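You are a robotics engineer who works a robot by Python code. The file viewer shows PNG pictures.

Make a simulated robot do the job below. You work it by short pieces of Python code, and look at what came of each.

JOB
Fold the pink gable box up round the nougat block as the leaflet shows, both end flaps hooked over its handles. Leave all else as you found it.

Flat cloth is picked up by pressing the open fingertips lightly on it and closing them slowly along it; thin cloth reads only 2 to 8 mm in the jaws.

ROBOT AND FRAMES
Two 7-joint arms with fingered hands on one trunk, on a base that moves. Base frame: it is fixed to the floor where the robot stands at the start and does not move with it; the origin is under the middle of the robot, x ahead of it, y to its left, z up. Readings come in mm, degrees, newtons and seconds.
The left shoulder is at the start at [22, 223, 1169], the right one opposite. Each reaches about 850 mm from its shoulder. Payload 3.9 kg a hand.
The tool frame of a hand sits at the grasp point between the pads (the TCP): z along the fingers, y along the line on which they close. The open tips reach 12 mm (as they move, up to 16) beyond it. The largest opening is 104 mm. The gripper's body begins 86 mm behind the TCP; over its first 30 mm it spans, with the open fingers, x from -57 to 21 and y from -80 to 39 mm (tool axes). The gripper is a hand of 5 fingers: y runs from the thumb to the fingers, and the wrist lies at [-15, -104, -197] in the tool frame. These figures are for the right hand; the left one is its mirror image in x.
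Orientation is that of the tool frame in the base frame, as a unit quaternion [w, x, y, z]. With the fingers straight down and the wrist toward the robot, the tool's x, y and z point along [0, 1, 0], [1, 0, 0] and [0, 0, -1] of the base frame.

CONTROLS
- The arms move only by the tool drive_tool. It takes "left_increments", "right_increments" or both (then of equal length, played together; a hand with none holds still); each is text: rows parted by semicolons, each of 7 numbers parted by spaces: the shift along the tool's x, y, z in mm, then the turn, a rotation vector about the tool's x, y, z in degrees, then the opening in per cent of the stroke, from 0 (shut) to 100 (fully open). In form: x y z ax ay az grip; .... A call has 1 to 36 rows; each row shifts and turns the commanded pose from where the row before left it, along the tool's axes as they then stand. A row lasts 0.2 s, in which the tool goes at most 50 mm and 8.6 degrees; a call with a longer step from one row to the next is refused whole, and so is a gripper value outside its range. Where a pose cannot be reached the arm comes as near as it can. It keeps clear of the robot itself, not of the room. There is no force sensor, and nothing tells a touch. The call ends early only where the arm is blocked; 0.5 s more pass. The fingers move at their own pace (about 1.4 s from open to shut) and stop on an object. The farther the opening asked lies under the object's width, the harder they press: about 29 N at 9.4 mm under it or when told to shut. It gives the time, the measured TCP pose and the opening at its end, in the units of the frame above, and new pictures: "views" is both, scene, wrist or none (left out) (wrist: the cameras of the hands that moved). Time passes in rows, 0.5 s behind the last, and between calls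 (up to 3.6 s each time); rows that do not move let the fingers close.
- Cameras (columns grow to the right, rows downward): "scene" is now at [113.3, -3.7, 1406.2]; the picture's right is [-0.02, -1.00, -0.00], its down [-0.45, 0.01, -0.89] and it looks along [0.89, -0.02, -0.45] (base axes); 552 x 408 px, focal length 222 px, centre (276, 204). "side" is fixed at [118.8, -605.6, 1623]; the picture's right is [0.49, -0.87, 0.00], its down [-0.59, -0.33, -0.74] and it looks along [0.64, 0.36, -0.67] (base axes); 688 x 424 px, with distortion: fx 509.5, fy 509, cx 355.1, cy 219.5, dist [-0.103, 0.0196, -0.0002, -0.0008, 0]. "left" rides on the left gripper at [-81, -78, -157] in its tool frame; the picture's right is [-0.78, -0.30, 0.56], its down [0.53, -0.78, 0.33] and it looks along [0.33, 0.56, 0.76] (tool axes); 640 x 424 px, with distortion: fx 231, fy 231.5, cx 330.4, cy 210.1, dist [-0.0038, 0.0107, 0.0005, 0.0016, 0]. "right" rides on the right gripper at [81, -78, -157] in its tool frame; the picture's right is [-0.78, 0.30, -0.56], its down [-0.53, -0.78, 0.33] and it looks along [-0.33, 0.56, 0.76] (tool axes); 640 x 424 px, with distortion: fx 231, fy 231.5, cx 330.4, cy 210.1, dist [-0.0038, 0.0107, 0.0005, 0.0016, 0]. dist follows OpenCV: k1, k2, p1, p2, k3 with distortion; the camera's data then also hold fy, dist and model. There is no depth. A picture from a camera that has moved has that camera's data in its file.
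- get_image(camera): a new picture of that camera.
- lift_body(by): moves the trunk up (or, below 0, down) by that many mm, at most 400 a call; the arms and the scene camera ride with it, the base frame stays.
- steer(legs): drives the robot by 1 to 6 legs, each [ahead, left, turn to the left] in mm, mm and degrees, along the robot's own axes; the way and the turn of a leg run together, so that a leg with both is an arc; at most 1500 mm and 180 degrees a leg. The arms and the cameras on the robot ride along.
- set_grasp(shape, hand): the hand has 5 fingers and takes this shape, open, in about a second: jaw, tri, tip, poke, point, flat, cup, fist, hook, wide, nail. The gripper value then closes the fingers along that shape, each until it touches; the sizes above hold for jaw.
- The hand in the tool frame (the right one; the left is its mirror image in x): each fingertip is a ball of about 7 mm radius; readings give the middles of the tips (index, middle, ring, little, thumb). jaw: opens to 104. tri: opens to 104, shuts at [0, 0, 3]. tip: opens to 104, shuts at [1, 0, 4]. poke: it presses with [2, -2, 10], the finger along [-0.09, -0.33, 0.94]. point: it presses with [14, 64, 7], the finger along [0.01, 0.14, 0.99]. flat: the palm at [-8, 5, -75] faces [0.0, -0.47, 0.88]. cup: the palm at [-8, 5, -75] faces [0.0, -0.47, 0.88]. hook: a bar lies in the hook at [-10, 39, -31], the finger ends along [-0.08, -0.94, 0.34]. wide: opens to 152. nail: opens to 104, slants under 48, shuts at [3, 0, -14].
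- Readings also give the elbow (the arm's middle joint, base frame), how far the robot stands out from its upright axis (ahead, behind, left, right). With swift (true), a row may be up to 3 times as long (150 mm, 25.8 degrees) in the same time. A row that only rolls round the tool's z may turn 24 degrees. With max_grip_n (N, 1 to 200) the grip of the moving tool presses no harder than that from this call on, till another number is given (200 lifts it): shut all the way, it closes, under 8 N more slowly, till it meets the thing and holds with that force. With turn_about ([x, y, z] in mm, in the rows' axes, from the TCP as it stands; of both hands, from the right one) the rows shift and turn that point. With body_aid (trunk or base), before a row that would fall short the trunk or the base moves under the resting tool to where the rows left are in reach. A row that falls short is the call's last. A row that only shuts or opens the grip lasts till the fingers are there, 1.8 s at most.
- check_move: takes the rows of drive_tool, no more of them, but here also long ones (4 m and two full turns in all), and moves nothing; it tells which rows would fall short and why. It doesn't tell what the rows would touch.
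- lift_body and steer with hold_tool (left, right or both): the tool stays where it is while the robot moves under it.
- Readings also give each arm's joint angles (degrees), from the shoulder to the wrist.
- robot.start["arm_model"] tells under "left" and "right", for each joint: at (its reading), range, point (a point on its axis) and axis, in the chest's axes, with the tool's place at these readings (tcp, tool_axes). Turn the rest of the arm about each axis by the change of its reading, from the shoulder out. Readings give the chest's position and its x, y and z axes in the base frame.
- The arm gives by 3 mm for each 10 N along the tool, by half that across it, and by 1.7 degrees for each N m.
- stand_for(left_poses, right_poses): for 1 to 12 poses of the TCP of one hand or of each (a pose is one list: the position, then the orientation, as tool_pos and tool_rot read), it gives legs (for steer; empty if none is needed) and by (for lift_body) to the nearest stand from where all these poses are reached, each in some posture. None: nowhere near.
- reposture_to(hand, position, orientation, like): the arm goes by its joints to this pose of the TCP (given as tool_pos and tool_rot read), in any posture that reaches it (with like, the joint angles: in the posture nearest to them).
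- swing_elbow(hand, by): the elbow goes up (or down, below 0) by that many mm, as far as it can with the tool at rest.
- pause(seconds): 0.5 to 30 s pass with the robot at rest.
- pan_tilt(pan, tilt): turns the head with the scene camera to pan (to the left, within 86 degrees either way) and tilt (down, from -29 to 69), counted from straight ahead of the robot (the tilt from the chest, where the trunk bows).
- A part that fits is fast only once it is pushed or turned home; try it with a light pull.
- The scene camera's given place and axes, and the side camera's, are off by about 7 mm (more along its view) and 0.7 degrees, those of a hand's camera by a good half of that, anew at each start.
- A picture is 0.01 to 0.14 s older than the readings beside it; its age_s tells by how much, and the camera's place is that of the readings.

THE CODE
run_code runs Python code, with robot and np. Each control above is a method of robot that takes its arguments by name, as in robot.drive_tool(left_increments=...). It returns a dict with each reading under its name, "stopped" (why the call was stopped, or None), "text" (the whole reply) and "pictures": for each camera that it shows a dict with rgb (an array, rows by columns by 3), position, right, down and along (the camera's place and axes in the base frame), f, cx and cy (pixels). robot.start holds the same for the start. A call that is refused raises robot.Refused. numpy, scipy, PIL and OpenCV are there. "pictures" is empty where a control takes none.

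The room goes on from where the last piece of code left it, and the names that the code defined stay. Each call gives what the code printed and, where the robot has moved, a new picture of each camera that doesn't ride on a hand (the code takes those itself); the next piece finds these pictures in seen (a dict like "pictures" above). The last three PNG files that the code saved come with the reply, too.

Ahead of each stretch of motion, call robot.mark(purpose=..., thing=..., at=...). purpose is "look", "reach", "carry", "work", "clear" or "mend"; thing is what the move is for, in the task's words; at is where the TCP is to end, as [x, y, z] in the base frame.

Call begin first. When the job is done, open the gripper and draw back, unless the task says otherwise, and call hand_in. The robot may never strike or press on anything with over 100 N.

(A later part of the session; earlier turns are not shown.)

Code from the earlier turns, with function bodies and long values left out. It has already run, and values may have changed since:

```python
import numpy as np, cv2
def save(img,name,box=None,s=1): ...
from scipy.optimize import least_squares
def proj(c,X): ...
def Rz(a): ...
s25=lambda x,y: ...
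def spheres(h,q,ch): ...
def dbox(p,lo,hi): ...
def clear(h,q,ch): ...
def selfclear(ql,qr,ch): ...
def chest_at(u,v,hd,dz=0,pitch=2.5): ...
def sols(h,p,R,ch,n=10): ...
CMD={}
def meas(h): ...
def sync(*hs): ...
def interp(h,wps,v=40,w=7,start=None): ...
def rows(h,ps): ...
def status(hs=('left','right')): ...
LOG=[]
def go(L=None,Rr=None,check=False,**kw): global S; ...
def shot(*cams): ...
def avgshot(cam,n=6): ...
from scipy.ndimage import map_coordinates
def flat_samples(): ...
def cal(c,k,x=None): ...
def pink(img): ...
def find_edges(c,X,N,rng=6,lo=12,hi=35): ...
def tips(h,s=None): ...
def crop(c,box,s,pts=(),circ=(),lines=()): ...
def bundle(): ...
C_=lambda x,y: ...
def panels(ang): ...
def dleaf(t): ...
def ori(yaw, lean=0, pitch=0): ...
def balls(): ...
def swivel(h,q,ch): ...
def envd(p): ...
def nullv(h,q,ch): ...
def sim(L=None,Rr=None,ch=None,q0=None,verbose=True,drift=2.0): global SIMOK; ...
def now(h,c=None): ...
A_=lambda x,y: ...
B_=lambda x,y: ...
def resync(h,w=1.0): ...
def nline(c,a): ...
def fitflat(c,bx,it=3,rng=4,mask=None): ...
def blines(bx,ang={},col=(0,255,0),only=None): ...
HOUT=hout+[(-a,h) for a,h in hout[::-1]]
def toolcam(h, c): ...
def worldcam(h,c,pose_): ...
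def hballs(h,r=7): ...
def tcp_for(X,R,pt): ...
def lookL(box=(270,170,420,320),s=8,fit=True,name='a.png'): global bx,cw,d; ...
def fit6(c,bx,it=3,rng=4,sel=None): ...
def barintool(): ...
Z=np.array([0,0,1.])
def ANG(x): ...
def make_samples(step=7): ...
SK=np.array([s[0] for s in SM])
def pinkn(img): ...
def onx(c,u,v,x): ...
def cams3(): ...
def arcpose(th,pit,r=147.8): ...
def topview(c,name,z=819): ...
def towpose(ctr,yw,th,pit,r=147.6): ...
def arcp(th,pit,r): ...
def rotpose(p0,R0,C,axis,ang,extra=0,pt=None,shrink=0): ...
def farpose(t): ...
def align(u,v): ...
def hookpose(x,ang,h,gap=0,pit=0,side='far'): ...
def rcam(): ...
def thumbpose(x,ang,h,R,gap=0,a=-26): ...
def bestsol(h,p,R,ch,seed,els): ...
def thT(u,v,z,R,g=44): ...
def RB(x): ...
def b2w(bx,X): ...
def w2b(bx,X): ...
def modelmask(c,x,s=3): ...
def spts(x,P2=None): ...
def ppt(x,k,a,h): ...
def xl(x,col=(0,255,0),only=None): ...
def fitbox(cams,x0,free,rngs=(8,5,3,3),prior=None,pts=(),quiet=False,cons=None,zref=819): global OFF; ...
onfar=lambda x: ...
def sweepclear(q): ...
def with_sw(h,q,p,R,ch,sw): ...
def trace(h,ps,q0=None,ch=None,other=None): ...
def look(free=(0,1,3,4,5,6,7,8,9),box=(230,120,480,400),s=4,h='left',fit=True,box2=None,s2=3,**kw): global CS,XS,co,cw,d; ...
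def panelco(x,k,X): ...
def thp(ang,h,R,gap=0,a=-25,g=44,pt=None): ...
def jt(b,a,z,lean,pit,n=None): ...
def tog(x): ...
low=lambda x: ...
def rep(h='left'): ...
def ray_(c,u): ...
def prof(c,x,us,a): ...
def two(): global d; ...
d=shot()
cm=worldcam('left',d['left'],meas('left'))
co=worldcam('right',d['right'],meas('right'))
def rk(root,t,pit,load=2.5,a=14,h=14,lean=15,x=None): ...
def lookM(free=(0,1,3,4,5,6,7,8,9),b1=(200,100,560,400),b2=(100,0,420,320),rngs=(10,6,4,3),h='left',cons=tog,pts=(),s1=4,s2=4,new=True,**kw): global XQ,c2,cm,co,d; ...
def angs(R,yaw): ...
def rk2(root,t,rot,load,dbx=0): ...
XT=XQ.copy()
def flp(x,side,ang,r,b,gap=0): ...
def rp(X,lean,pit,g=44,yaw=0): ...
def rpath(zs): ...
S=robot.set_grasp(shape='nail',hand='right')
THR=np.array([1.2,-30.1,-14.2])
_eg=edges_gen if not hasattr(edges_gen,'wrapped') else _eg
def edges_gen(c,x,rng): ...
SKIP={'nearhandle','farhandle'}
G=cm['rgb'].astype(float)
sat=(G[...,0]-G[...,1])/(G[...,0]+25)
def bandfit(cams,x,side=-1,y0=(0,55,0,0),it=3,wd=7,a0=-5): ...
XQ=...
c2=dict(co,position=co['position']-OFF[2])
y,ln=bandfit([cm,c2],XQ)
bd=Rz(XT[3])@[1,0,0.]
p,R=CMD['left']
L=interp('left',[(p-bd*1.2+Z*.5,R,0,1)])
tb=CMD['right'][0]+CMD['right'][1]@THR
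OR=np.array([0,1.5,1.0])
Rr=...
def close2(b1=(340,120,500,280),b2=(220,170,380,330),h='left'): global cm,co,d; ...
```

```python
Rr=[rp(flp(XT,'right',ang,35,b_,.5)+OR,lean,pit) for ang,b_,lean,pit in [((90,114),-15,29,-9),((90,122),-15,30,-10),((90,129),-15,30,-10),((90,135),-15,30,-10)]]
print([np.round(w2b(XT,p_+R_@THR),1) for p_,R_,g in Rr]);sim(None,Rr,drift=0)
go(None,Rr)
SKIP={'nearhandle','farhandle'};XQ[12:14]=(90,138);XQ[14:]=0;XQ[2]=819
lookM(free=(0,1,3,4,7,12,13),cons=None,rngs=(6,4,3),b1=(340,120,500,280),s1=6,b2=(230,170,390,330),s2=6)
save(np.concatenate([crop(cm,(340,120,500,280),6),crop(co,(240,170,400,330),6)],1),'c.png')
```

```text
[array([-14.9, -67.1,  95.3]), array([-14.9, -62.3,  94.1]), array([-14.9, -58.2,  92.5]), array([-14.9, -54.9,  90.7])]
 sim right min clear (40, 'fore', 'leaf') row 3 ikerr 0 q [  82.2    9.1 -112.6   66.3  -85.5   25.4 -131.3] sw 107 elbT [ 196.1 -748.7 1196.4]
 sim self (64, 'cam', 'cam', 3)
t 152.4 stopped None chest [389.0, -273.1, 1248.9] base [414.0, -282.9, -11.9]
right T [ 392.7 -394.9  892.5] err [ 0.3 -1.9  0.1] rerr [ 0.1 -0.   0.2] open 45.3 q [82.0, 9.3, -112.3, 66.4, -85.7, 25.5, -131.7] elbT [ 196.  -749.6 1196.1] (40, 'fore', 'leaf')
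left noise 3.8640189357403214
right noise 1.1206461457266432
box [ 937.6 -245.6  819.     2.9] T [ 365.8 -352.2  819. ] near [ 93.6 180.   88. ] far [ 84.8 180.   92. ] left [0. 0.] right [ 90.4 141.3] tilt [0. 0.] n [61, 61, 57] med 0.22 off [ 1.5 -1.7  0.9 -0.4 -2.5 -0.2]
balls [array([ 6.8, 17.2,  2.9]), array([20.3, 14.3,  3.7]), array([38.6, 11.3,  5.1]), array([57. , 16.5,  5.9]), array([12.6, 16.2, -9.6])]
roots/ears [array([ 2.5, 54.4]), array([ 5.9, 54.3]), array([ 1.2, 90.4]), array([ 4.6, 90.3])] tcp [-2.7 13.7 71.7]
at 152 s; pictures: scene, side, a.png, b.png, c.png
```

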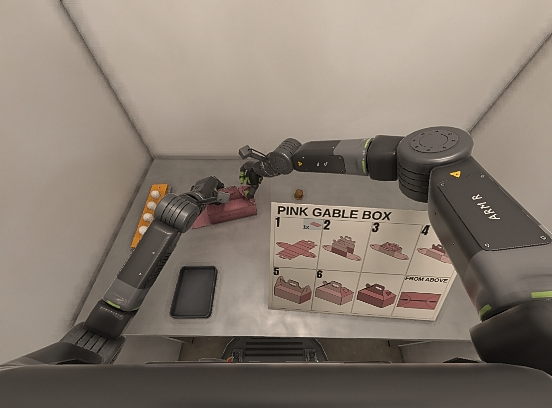

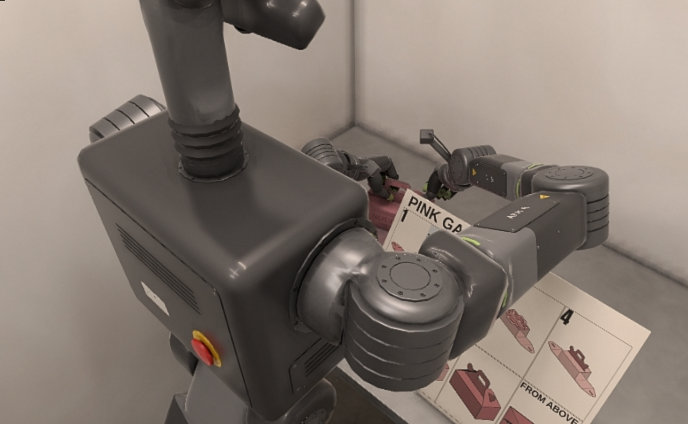

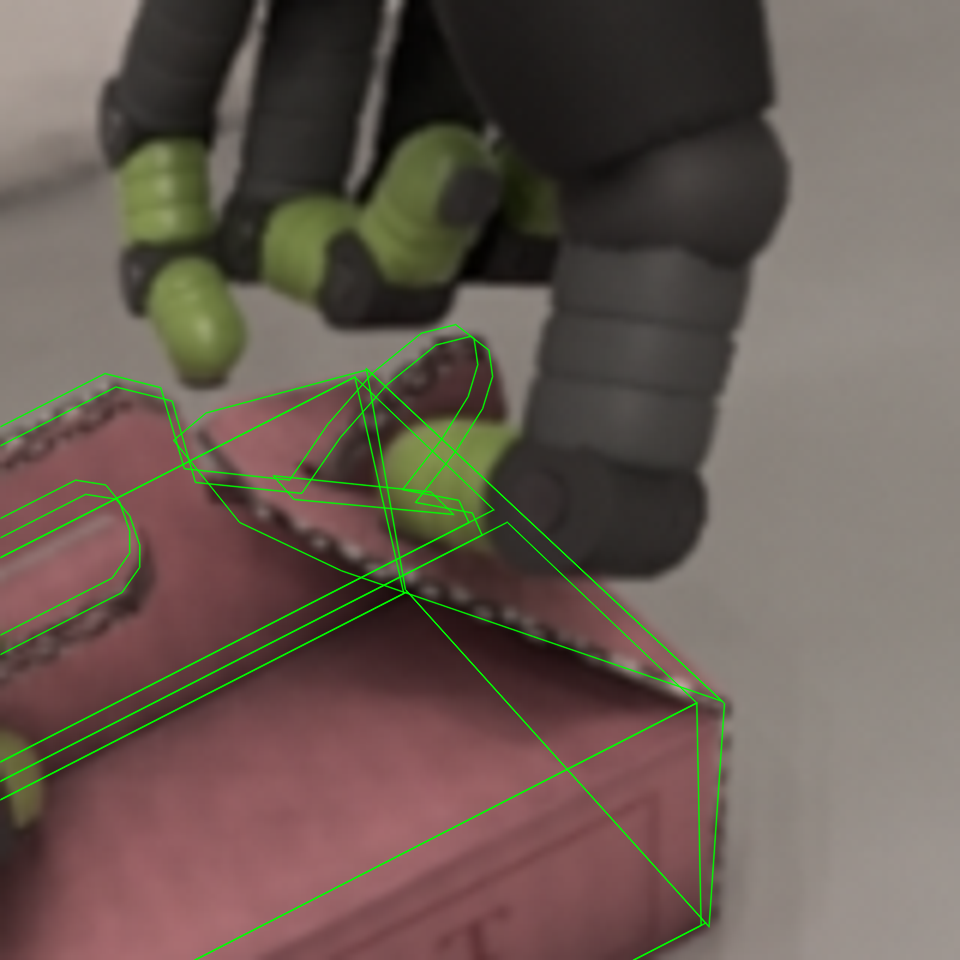

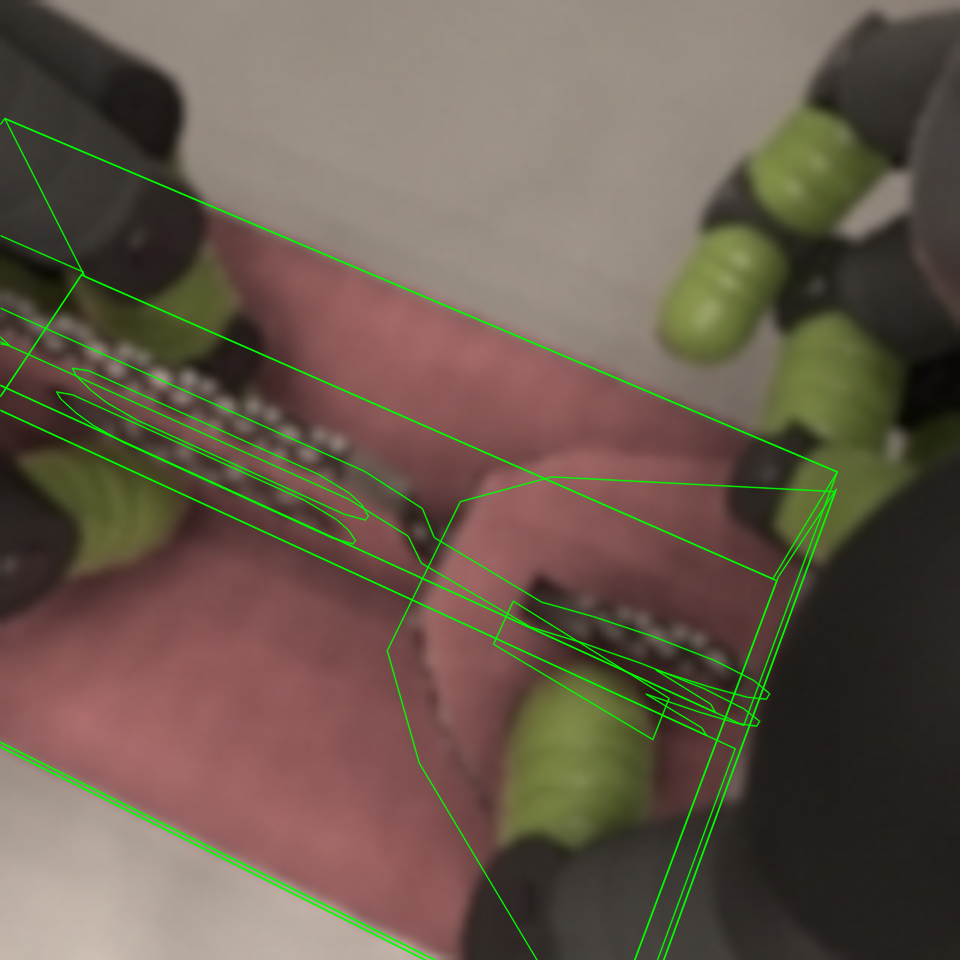

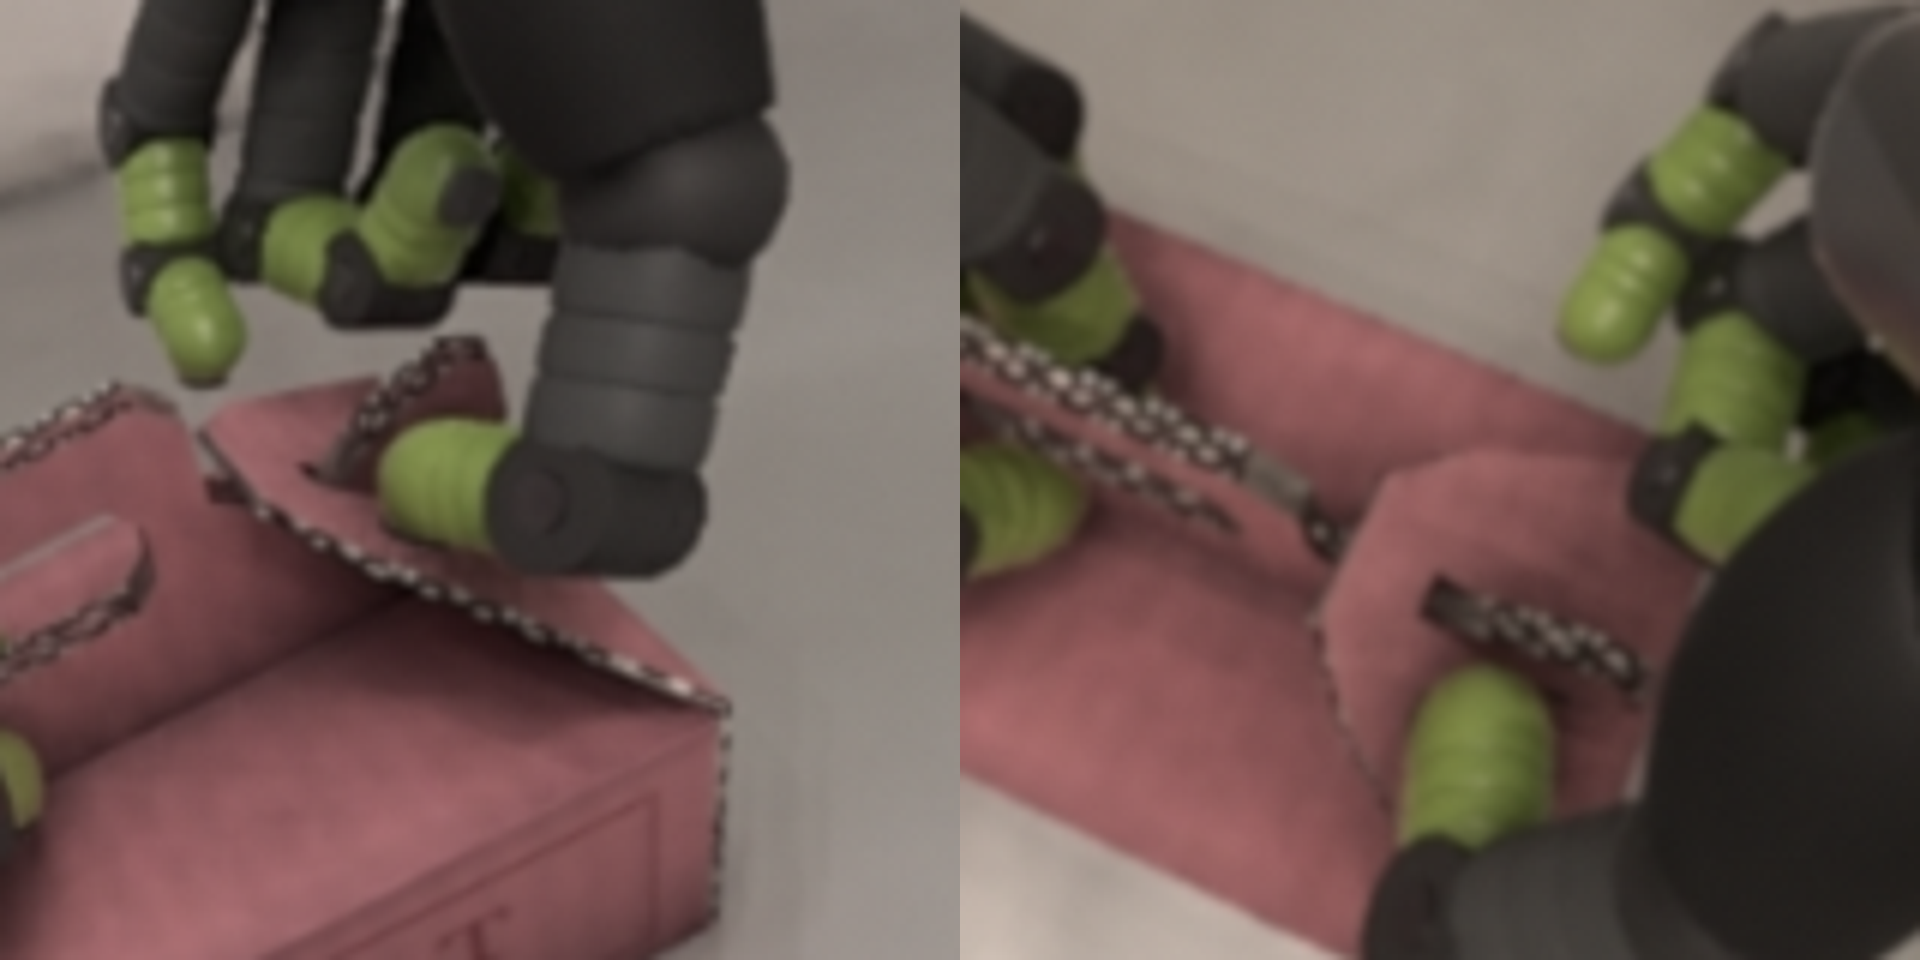

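```python
XQ=XT.copy();XQ[12:14]=(90,135)
Rr=[rp(flp(XT,'right',ang,35,-15,.5)+OR,30,-10) for ang in [(90,141),(90,143),(90,143),(90,135),(90,124)]]
go(None,Rr)
close2(b2=(240,170,400,330))
```

```text
t 153.9 stopped None chest [389.0, -272.9, 1248.9] base [414.0, -282.9, -11.9]
right T [ 394.2 -400.4  895.1] err [ 0.3 -1.4 -0.3] rerr [0.1 0.  0.2] open 45.8 q [82.2, 10.2, -111.9, 67.0, -85.4, 25.9, -132.3] elbT [ 196.2 -755.1 1198. ] (41, 'fore', 'leaf')
left noise 1.6096042978437037
right noise 2.920392240543983
at 154 s; pictures: scene, side, c.png
```

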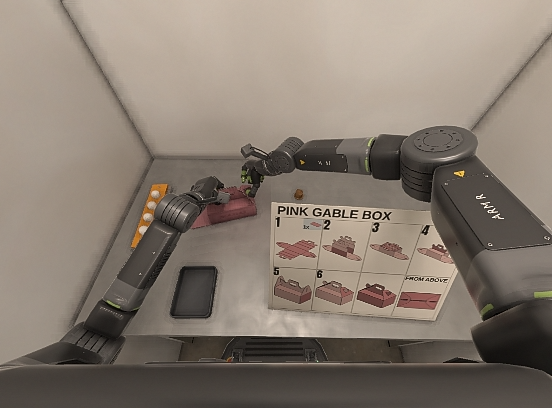

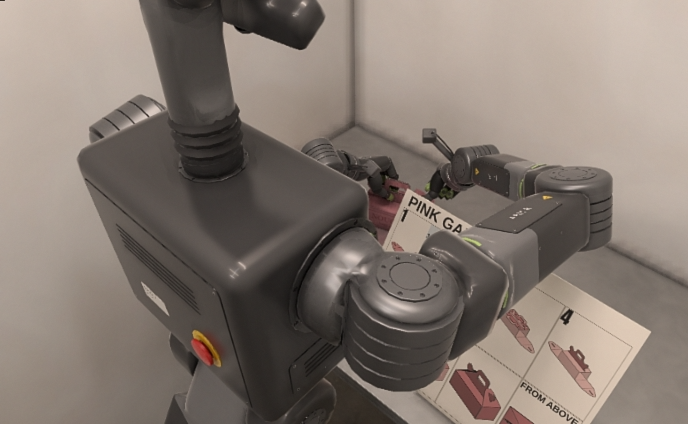

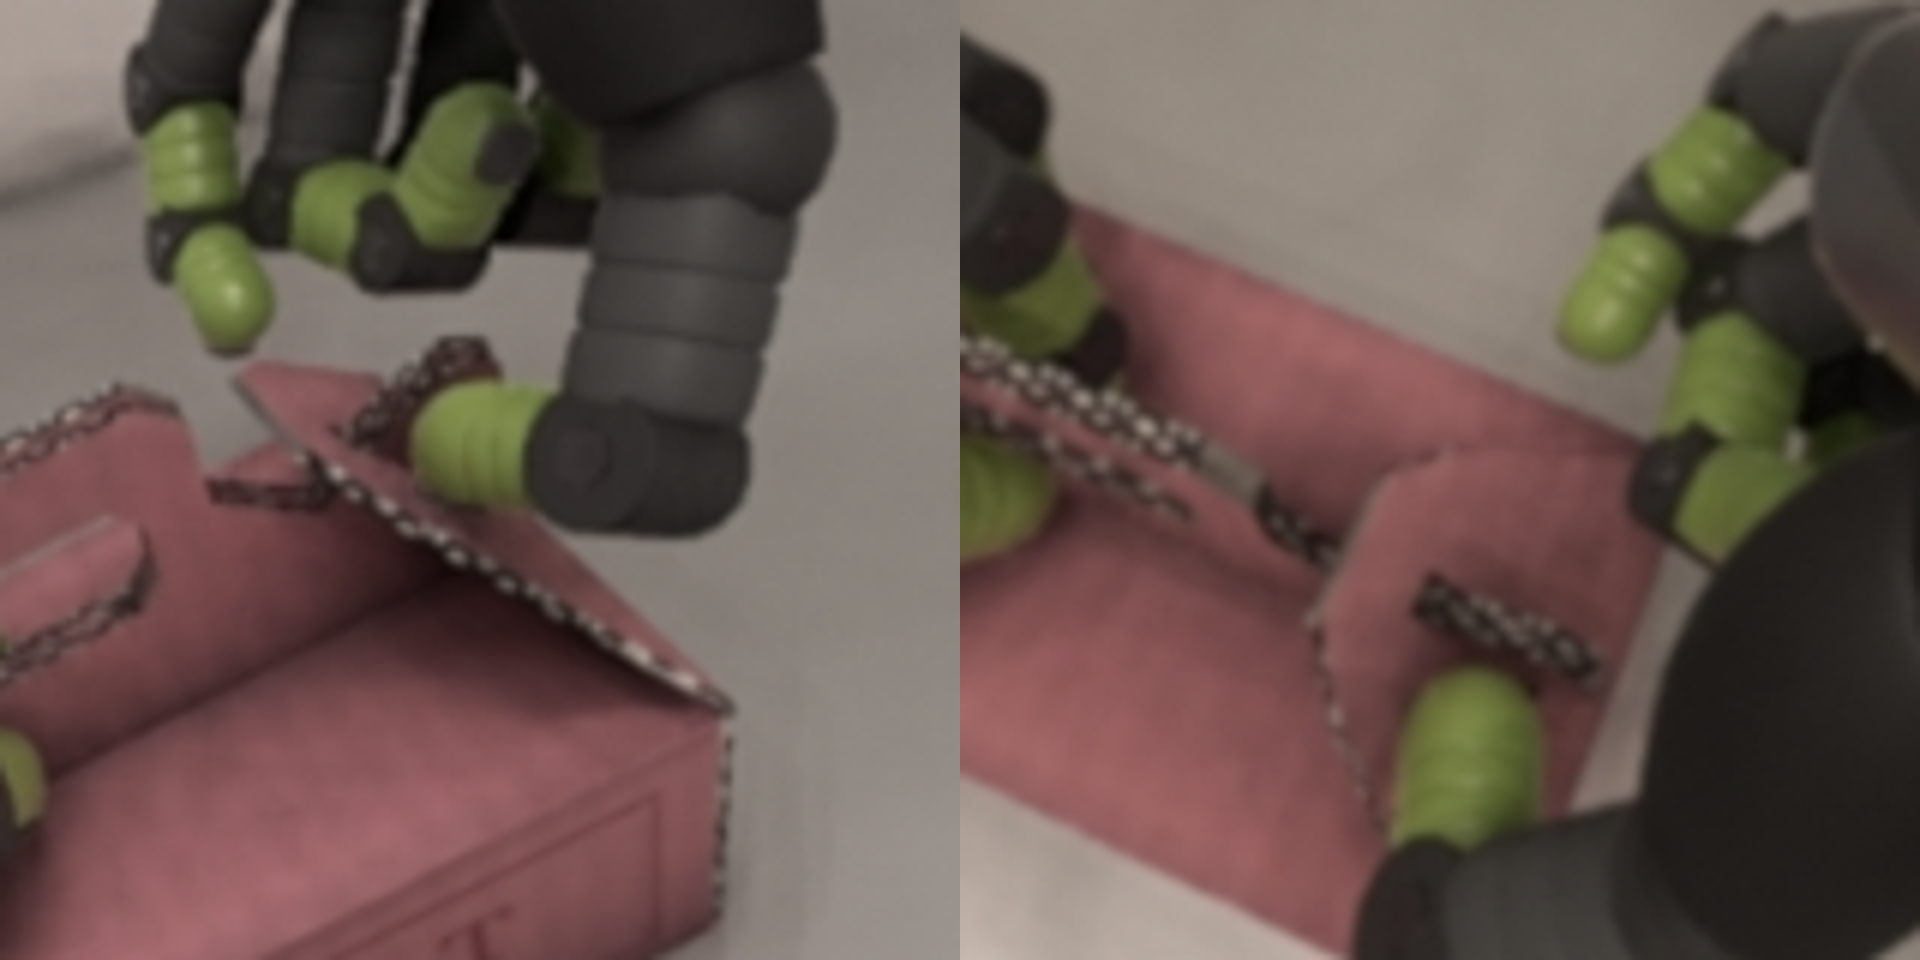

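```python
Rr=[rp(flp(XT,'right',ang,35,-15,.5)+OR,30,-10) for ang in [(90,133),(90,140),(90,140),(90,139),(90,138.5),(90,138)]]
p,R=CMD['left']
L=[(p,R,0)]*2+interp('left',[(p+Z*11,R,0,4)])
go(L,Rr)
close2(b2=(240,170,400,330))
```

```text
t 155.5 stopped None chest [390.0, -274.5, 1248.9] base [414.0, -282.9, -11.9]
left T [ 357.8 -337.7  895.3] err [-1.8  2.9 -3.2] rerr [0.8 0.4 0. ] open 3.0 q [11.0, 22.9, -21.6, 112.1, 8.8, -61.4, 44.9] elbT [ -52.6 -149.8  951.8] (88, 'upper', 'table')
right T [ 393.2 -392.8  891.9] err [ 1.3 -1.6  0.5] rerr [ 0.1 -0.   0.3] open 45.8 q [82.0, 9.2, -112.1, 66.5, -85.8, 25.7, -131.5] elbT [ 195.9 -752.8 1195.1] (40, 'fore', 'leaf')
left noise 1.2224412629995272
right noise 4.732063345529448
at 156 s; pictures: scene, side, c.png
```

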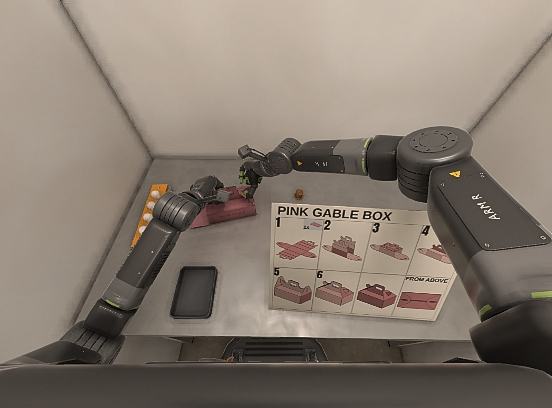

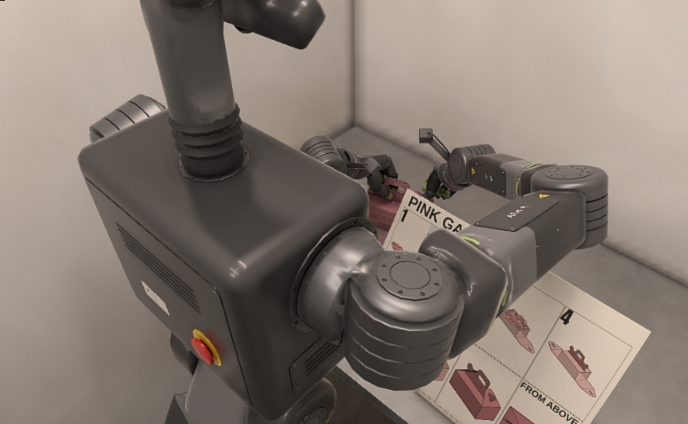

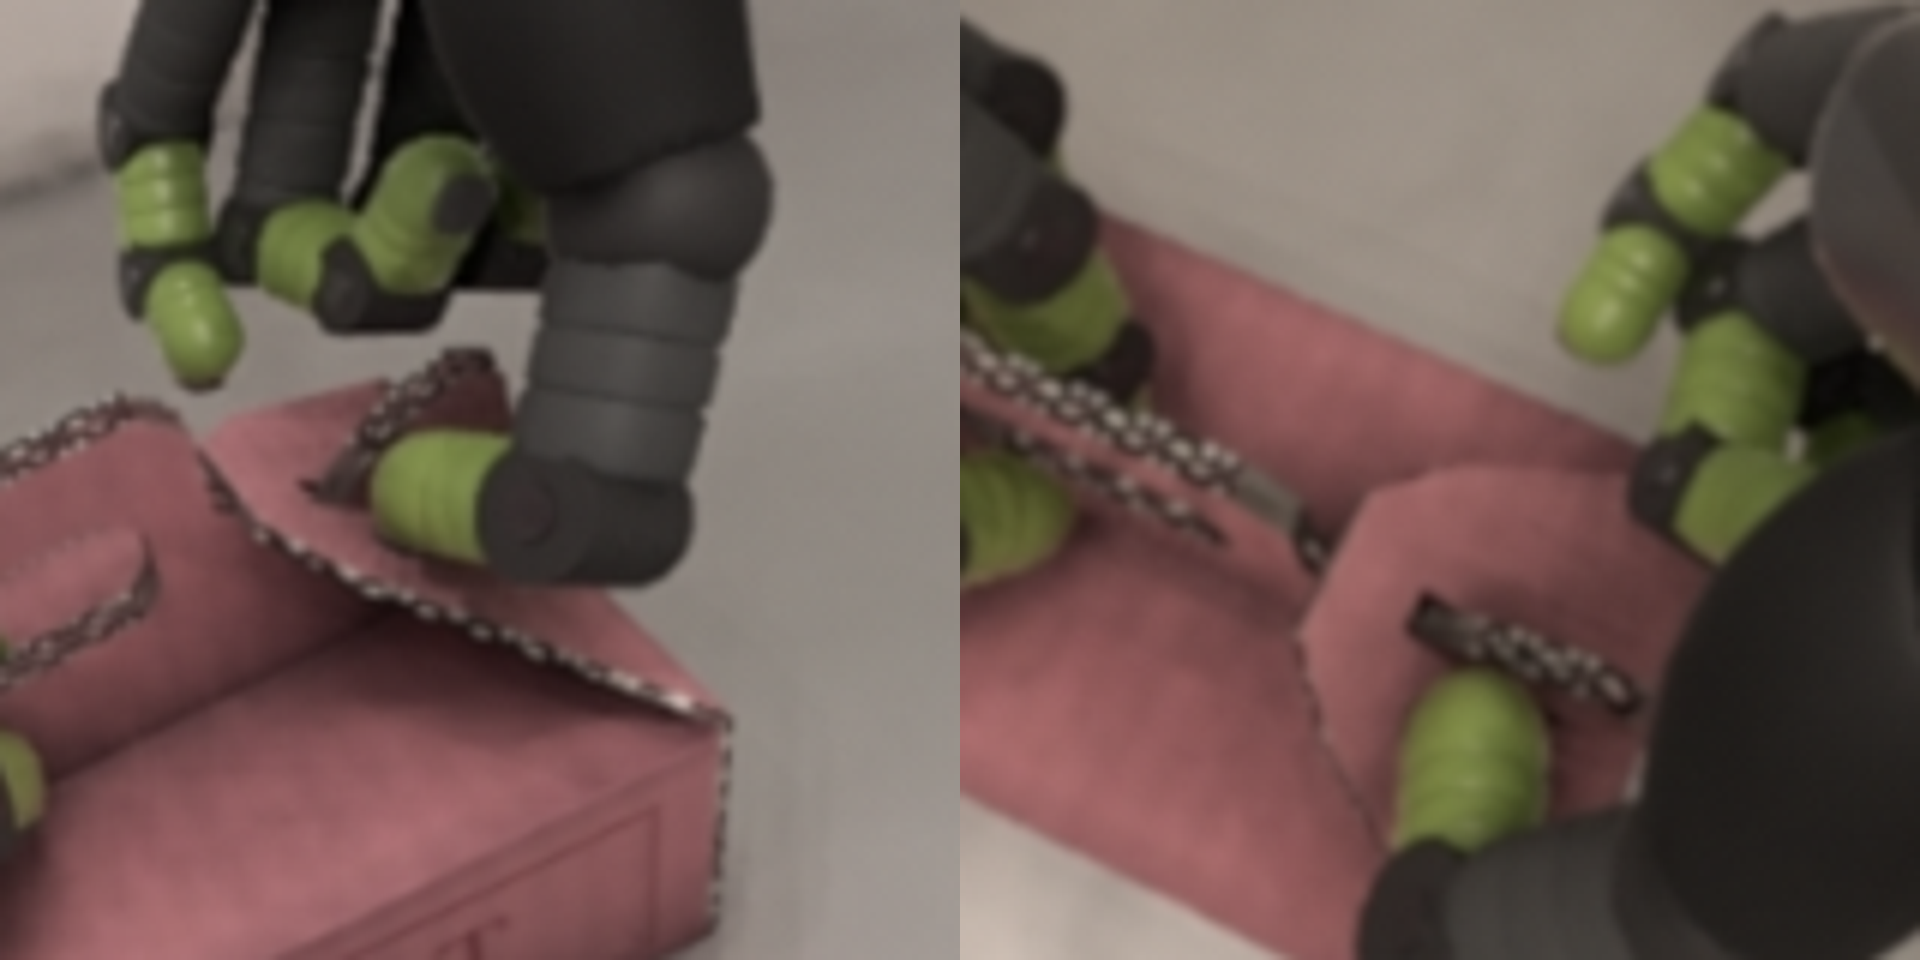

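```python
p,R=CMD['left'];pr=CMD['right']
L=[(p-Z*2,R,100),(p-Z*1,R,100),(p+Z*3,R,100),(p+Z*8,R,100)]
L+= [L[-1]]*3
Rr=[pr+(44,)]*4+[rp(flp(XT,'right',ang,35,-17,g_)+OR,30,-10) for ang,g_ in [((90,135),1),((90,130),2),((90,126),2)]]
robot.mark(purpose='clear',thing='handles and right end flap',at=L[-1][0].tolist())
go(L,Rr);print(S['left_fingertips'])
close2(b2=(240,170,400,330))
```

```text
t 157.7 stopped None chest [389.7, -274.4, 1248.9] base [414.0, -282.9, -11.9]
left T [ 358.8 -339.4  908.2] err [-1.2  1.   1.7] rerr [ 0.1  0.1 -0.2] open 97.4 q [11.5, 23.1, -21.1, 113.4, 9.8, -62.5, 45.0] elbT [ -46.9 -150.8  957.2] (88, 'upper', 'table')
right T [ 392.5 -400.7  897. ] err [ 0.6 -1.1  1.1] rerr [0.1 0.  0.2] open 45.2 q [82.6, 10.4, -112.3, 67.9, -86.3, 25.7, -130.9] elbT [ 198.2 -757.8 1198. ] (43, 'fore', 'leaf')
[[-6.4, 58.3, 2.6], [10.8, 57.4, 4.0], [27.6, 59.2, 0.3], [43.6, 57.0, -18.7], [0.4, -58.8, 1.8]]
left noise 7.218213138391042
right noise 3.5154626852843247
at 162 s; pictures: scene, side, c.png
```

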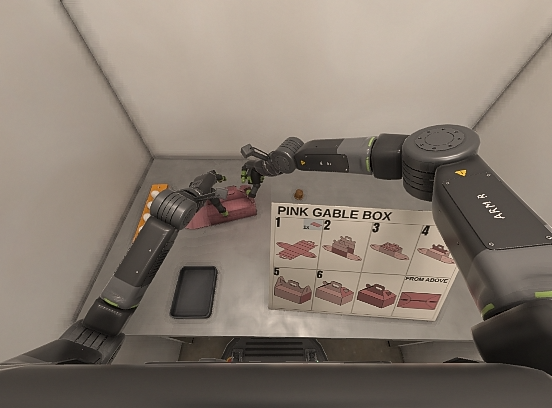

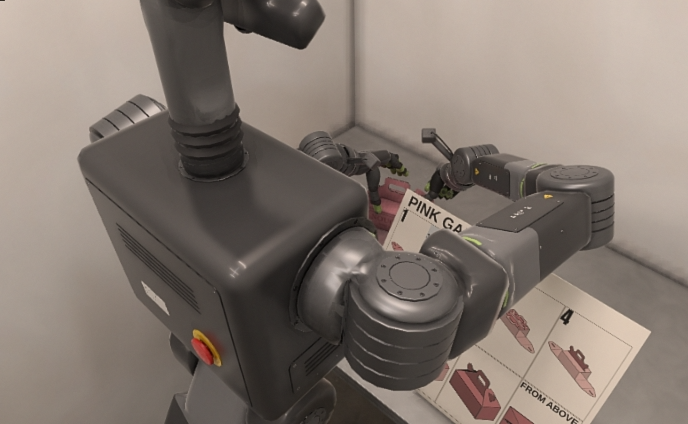

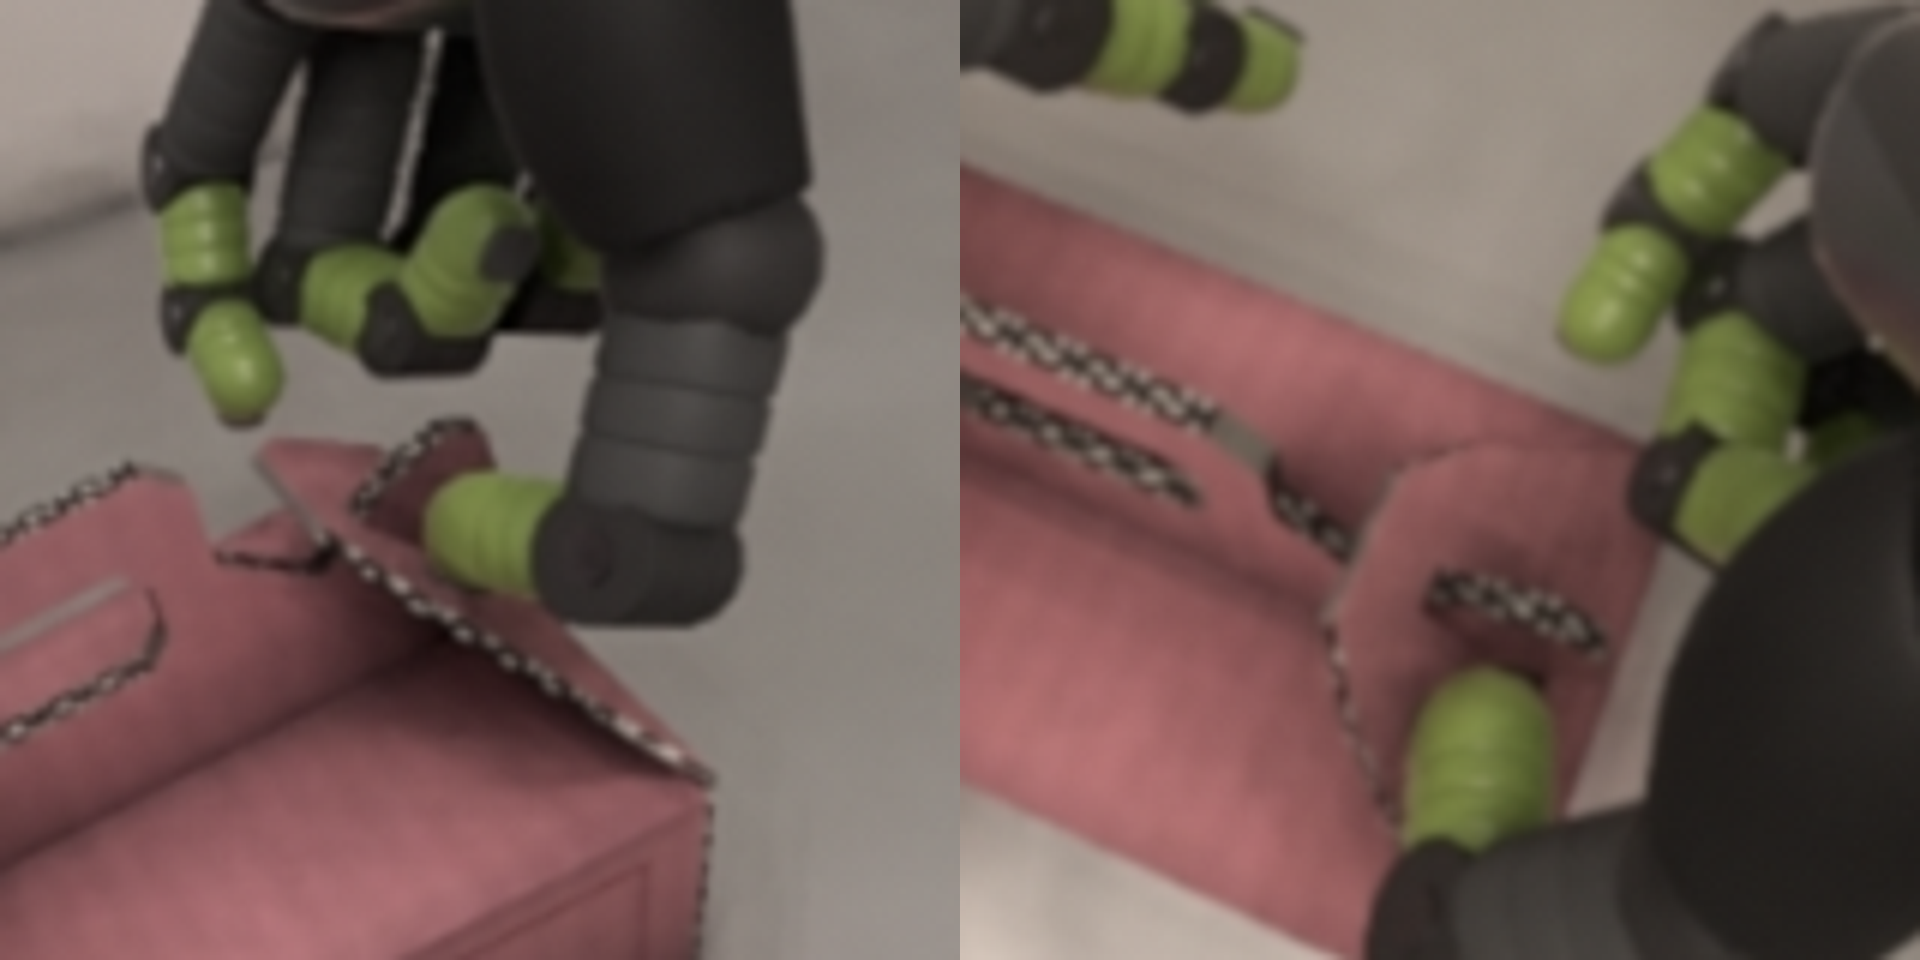

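```python
SKIP=set();XQ=XT.copy();XQ[12:14]=(90,123);XQ[4:10]=(90,172,90,90,172,90)
lookM(free=(0,1,3,4,5,6,7,8,9,12,13),rngs=(5,4,3),b1=(200,130,520,400),s1=4,b2=(200,160,400,340),s2=6)
print('thumb',panelco(XQ,'rightflap',meas('right')[0]+meas('right')[1]@S['right_fingertips'][4]-OFF[2]))
e0=LOG[-2]
save(np.concatenate([np.concatenate([crop(x_,(370,170,460,260),8) for x_ in (e0['left'],d['left'])],1),np.concatenate([crop(x_,(280,230,370,320),8) for x_ in (e0['right'],d['right'])],1)],0),'c.png')
```

```text
left noise 2.686094936291126
right noise 4.815903389462399
box [ 937.1 -244.1  819.     3.6] T [ 365.  -350.8  819. ] near [ 90.1 175.   90.2] far [ 89.9 177.2  90.3] left [0. 0.] right [ 89.1 127.7] tilt [0. 0.] n [85, 71, 105] med 0.2 off [ 0.9 -1.4 -0.1  0.9 -1.4  2.8]
balls [array([-0.1, 44.6, 53.7]), array([15.4, 37.4, 56.2]), array([32.1, 35.6, 60.2]), array([54.1, 47.1, 57.4]), array([ 18.3,  15.5, -58.4])]
roots/ears [array([-1.1, 58.1]), array([ 1.1, 56.5]), array([-1. , 94.1]), array([ 0.9, 92.5])] tcp [-2.9 12.7 89.2]
thumb [-14.8  35.1  10.9]
at 168 s; pictures: a.png, b.png, c.png
```

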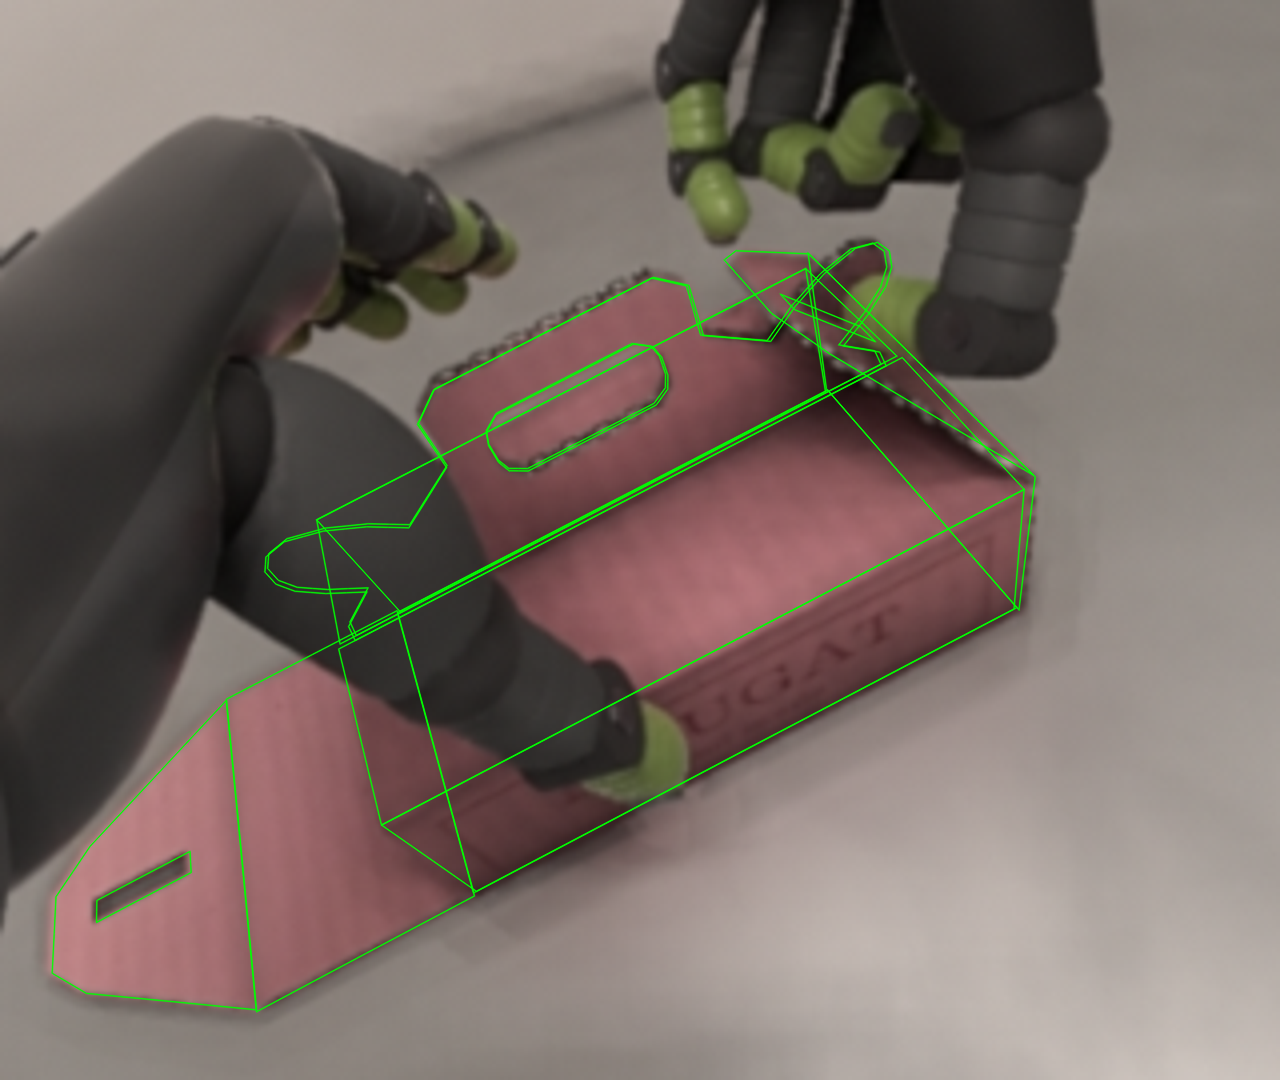

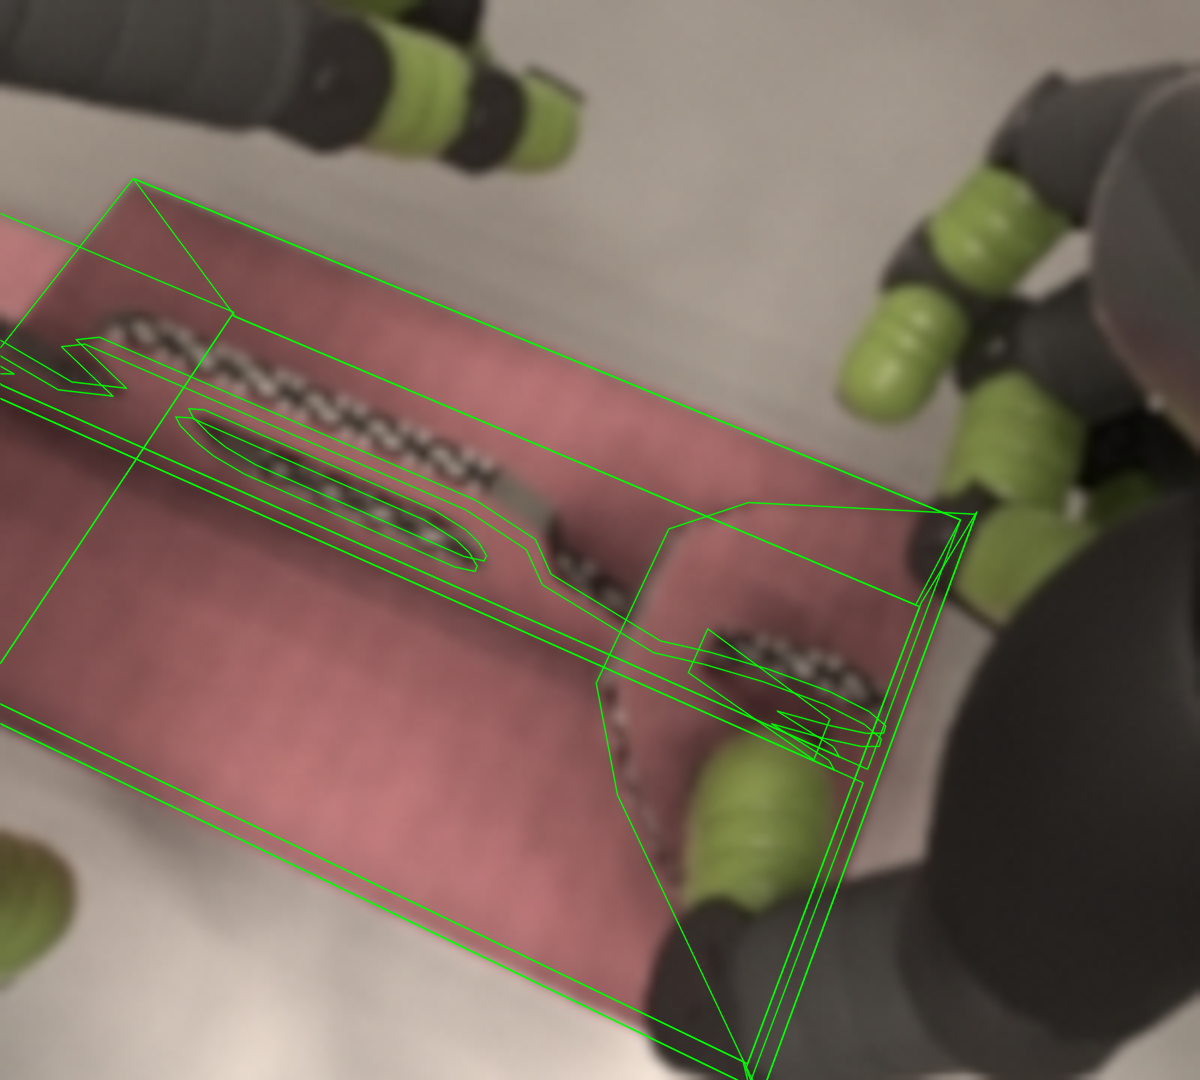

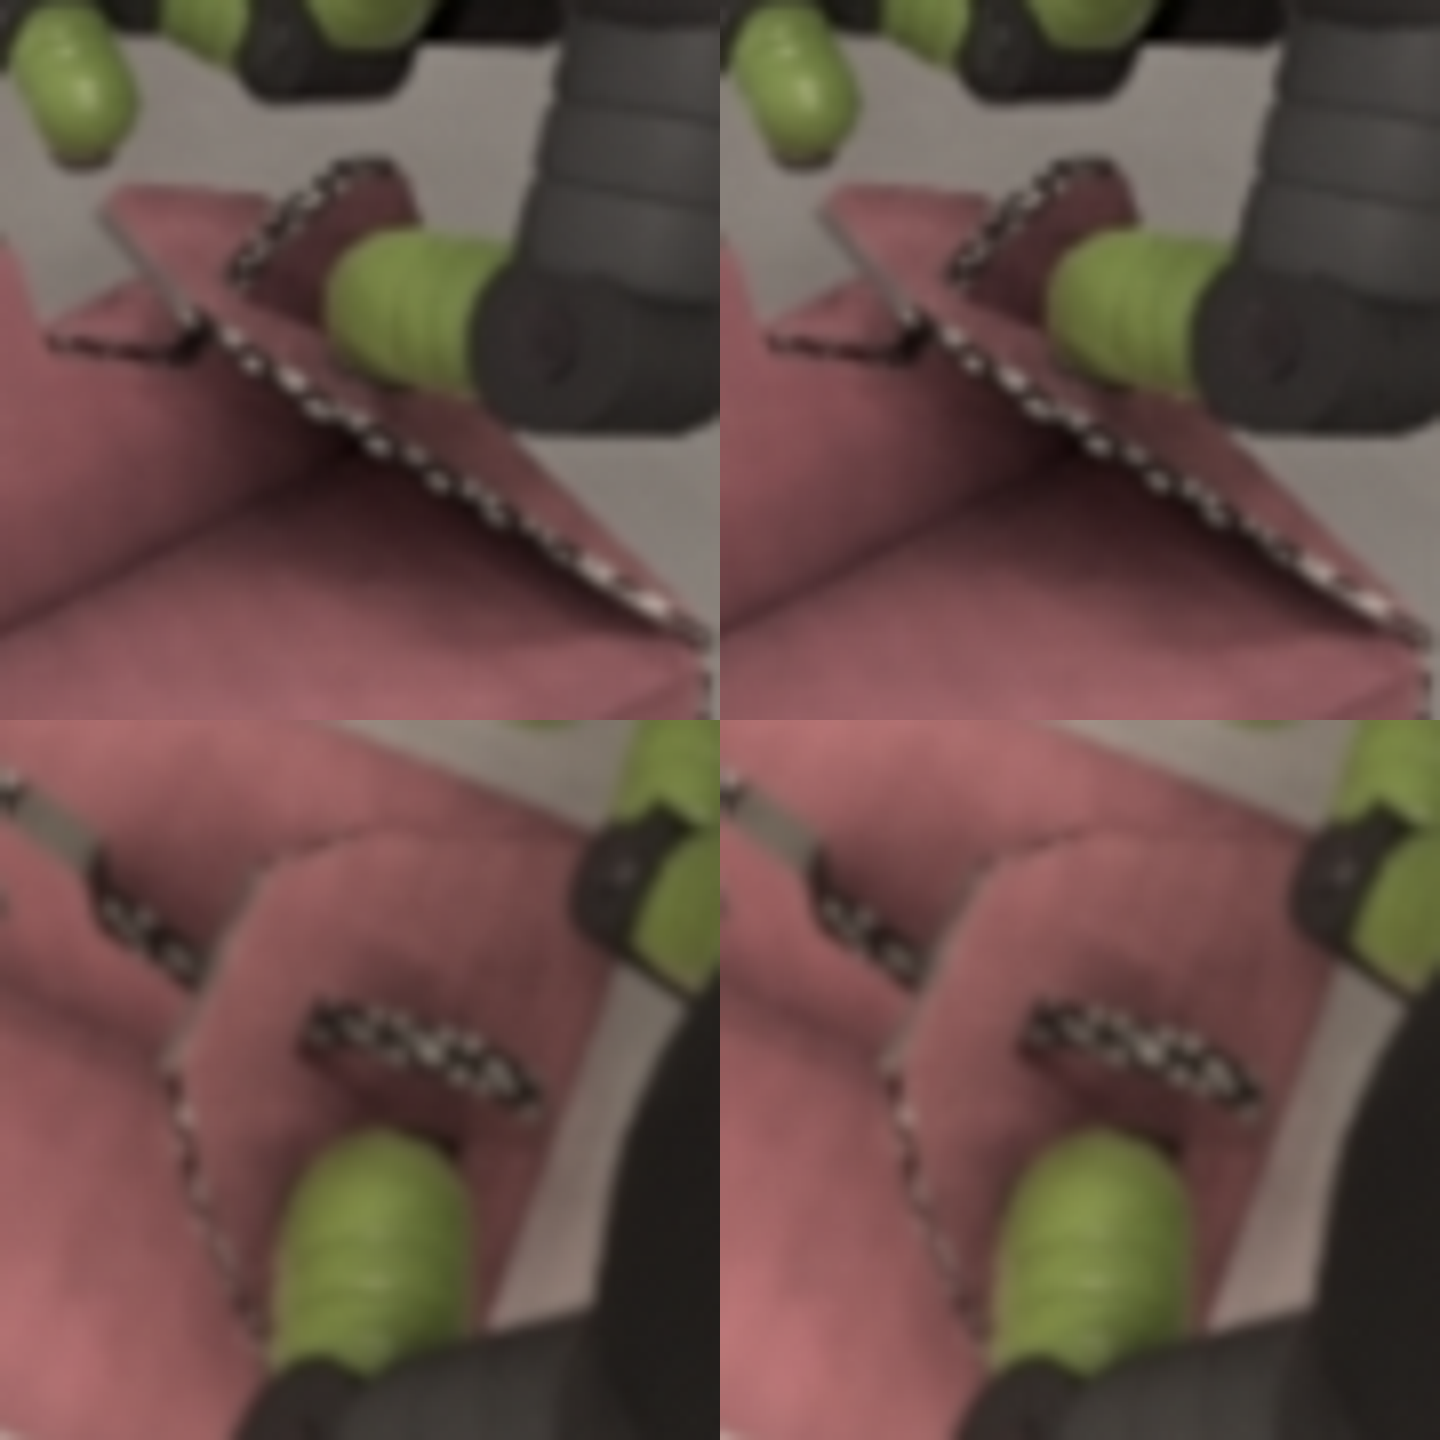

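```python
Rr=[rp(flp(XT,'right',ang,35,-17,g_)+OR,30,-10) for ang,g_ in [((90,122),2),((90,118),2)]]
go(None,Rr);e0=d
close2(b2=(240,170,400,330))
save(np.concatenate([np.concatenate([crop(x_,(370,170,460,260),8) for x_ in (e0['left'],d['left'])],1),np.concatenate([crop(x_,(280,230,370,320),8) for x_ in (e0['right'],d['right'])],1)],0),'c.png')
```

```text
t 170.6 stopped None chest [389.7, -274.6, 1248.9] base [414.0, -282.9, -11.9]
right T [ 394.4 -404.8  897.7] err [ 1.3 -0.8  0.4] rerr [ 0.1 -0.2  0.1] open 45.8 q [82.7, 11.3, -112.0, 68.4, -85.9, 25.9, -131.8] elbT [ 194.8 -763.8 1198.7] (44, 'fore', 'leaf')
left noise 3.5768175891439062
right noise 2.157007098521372
at 175 s; pictures: scene, side, c.png
```

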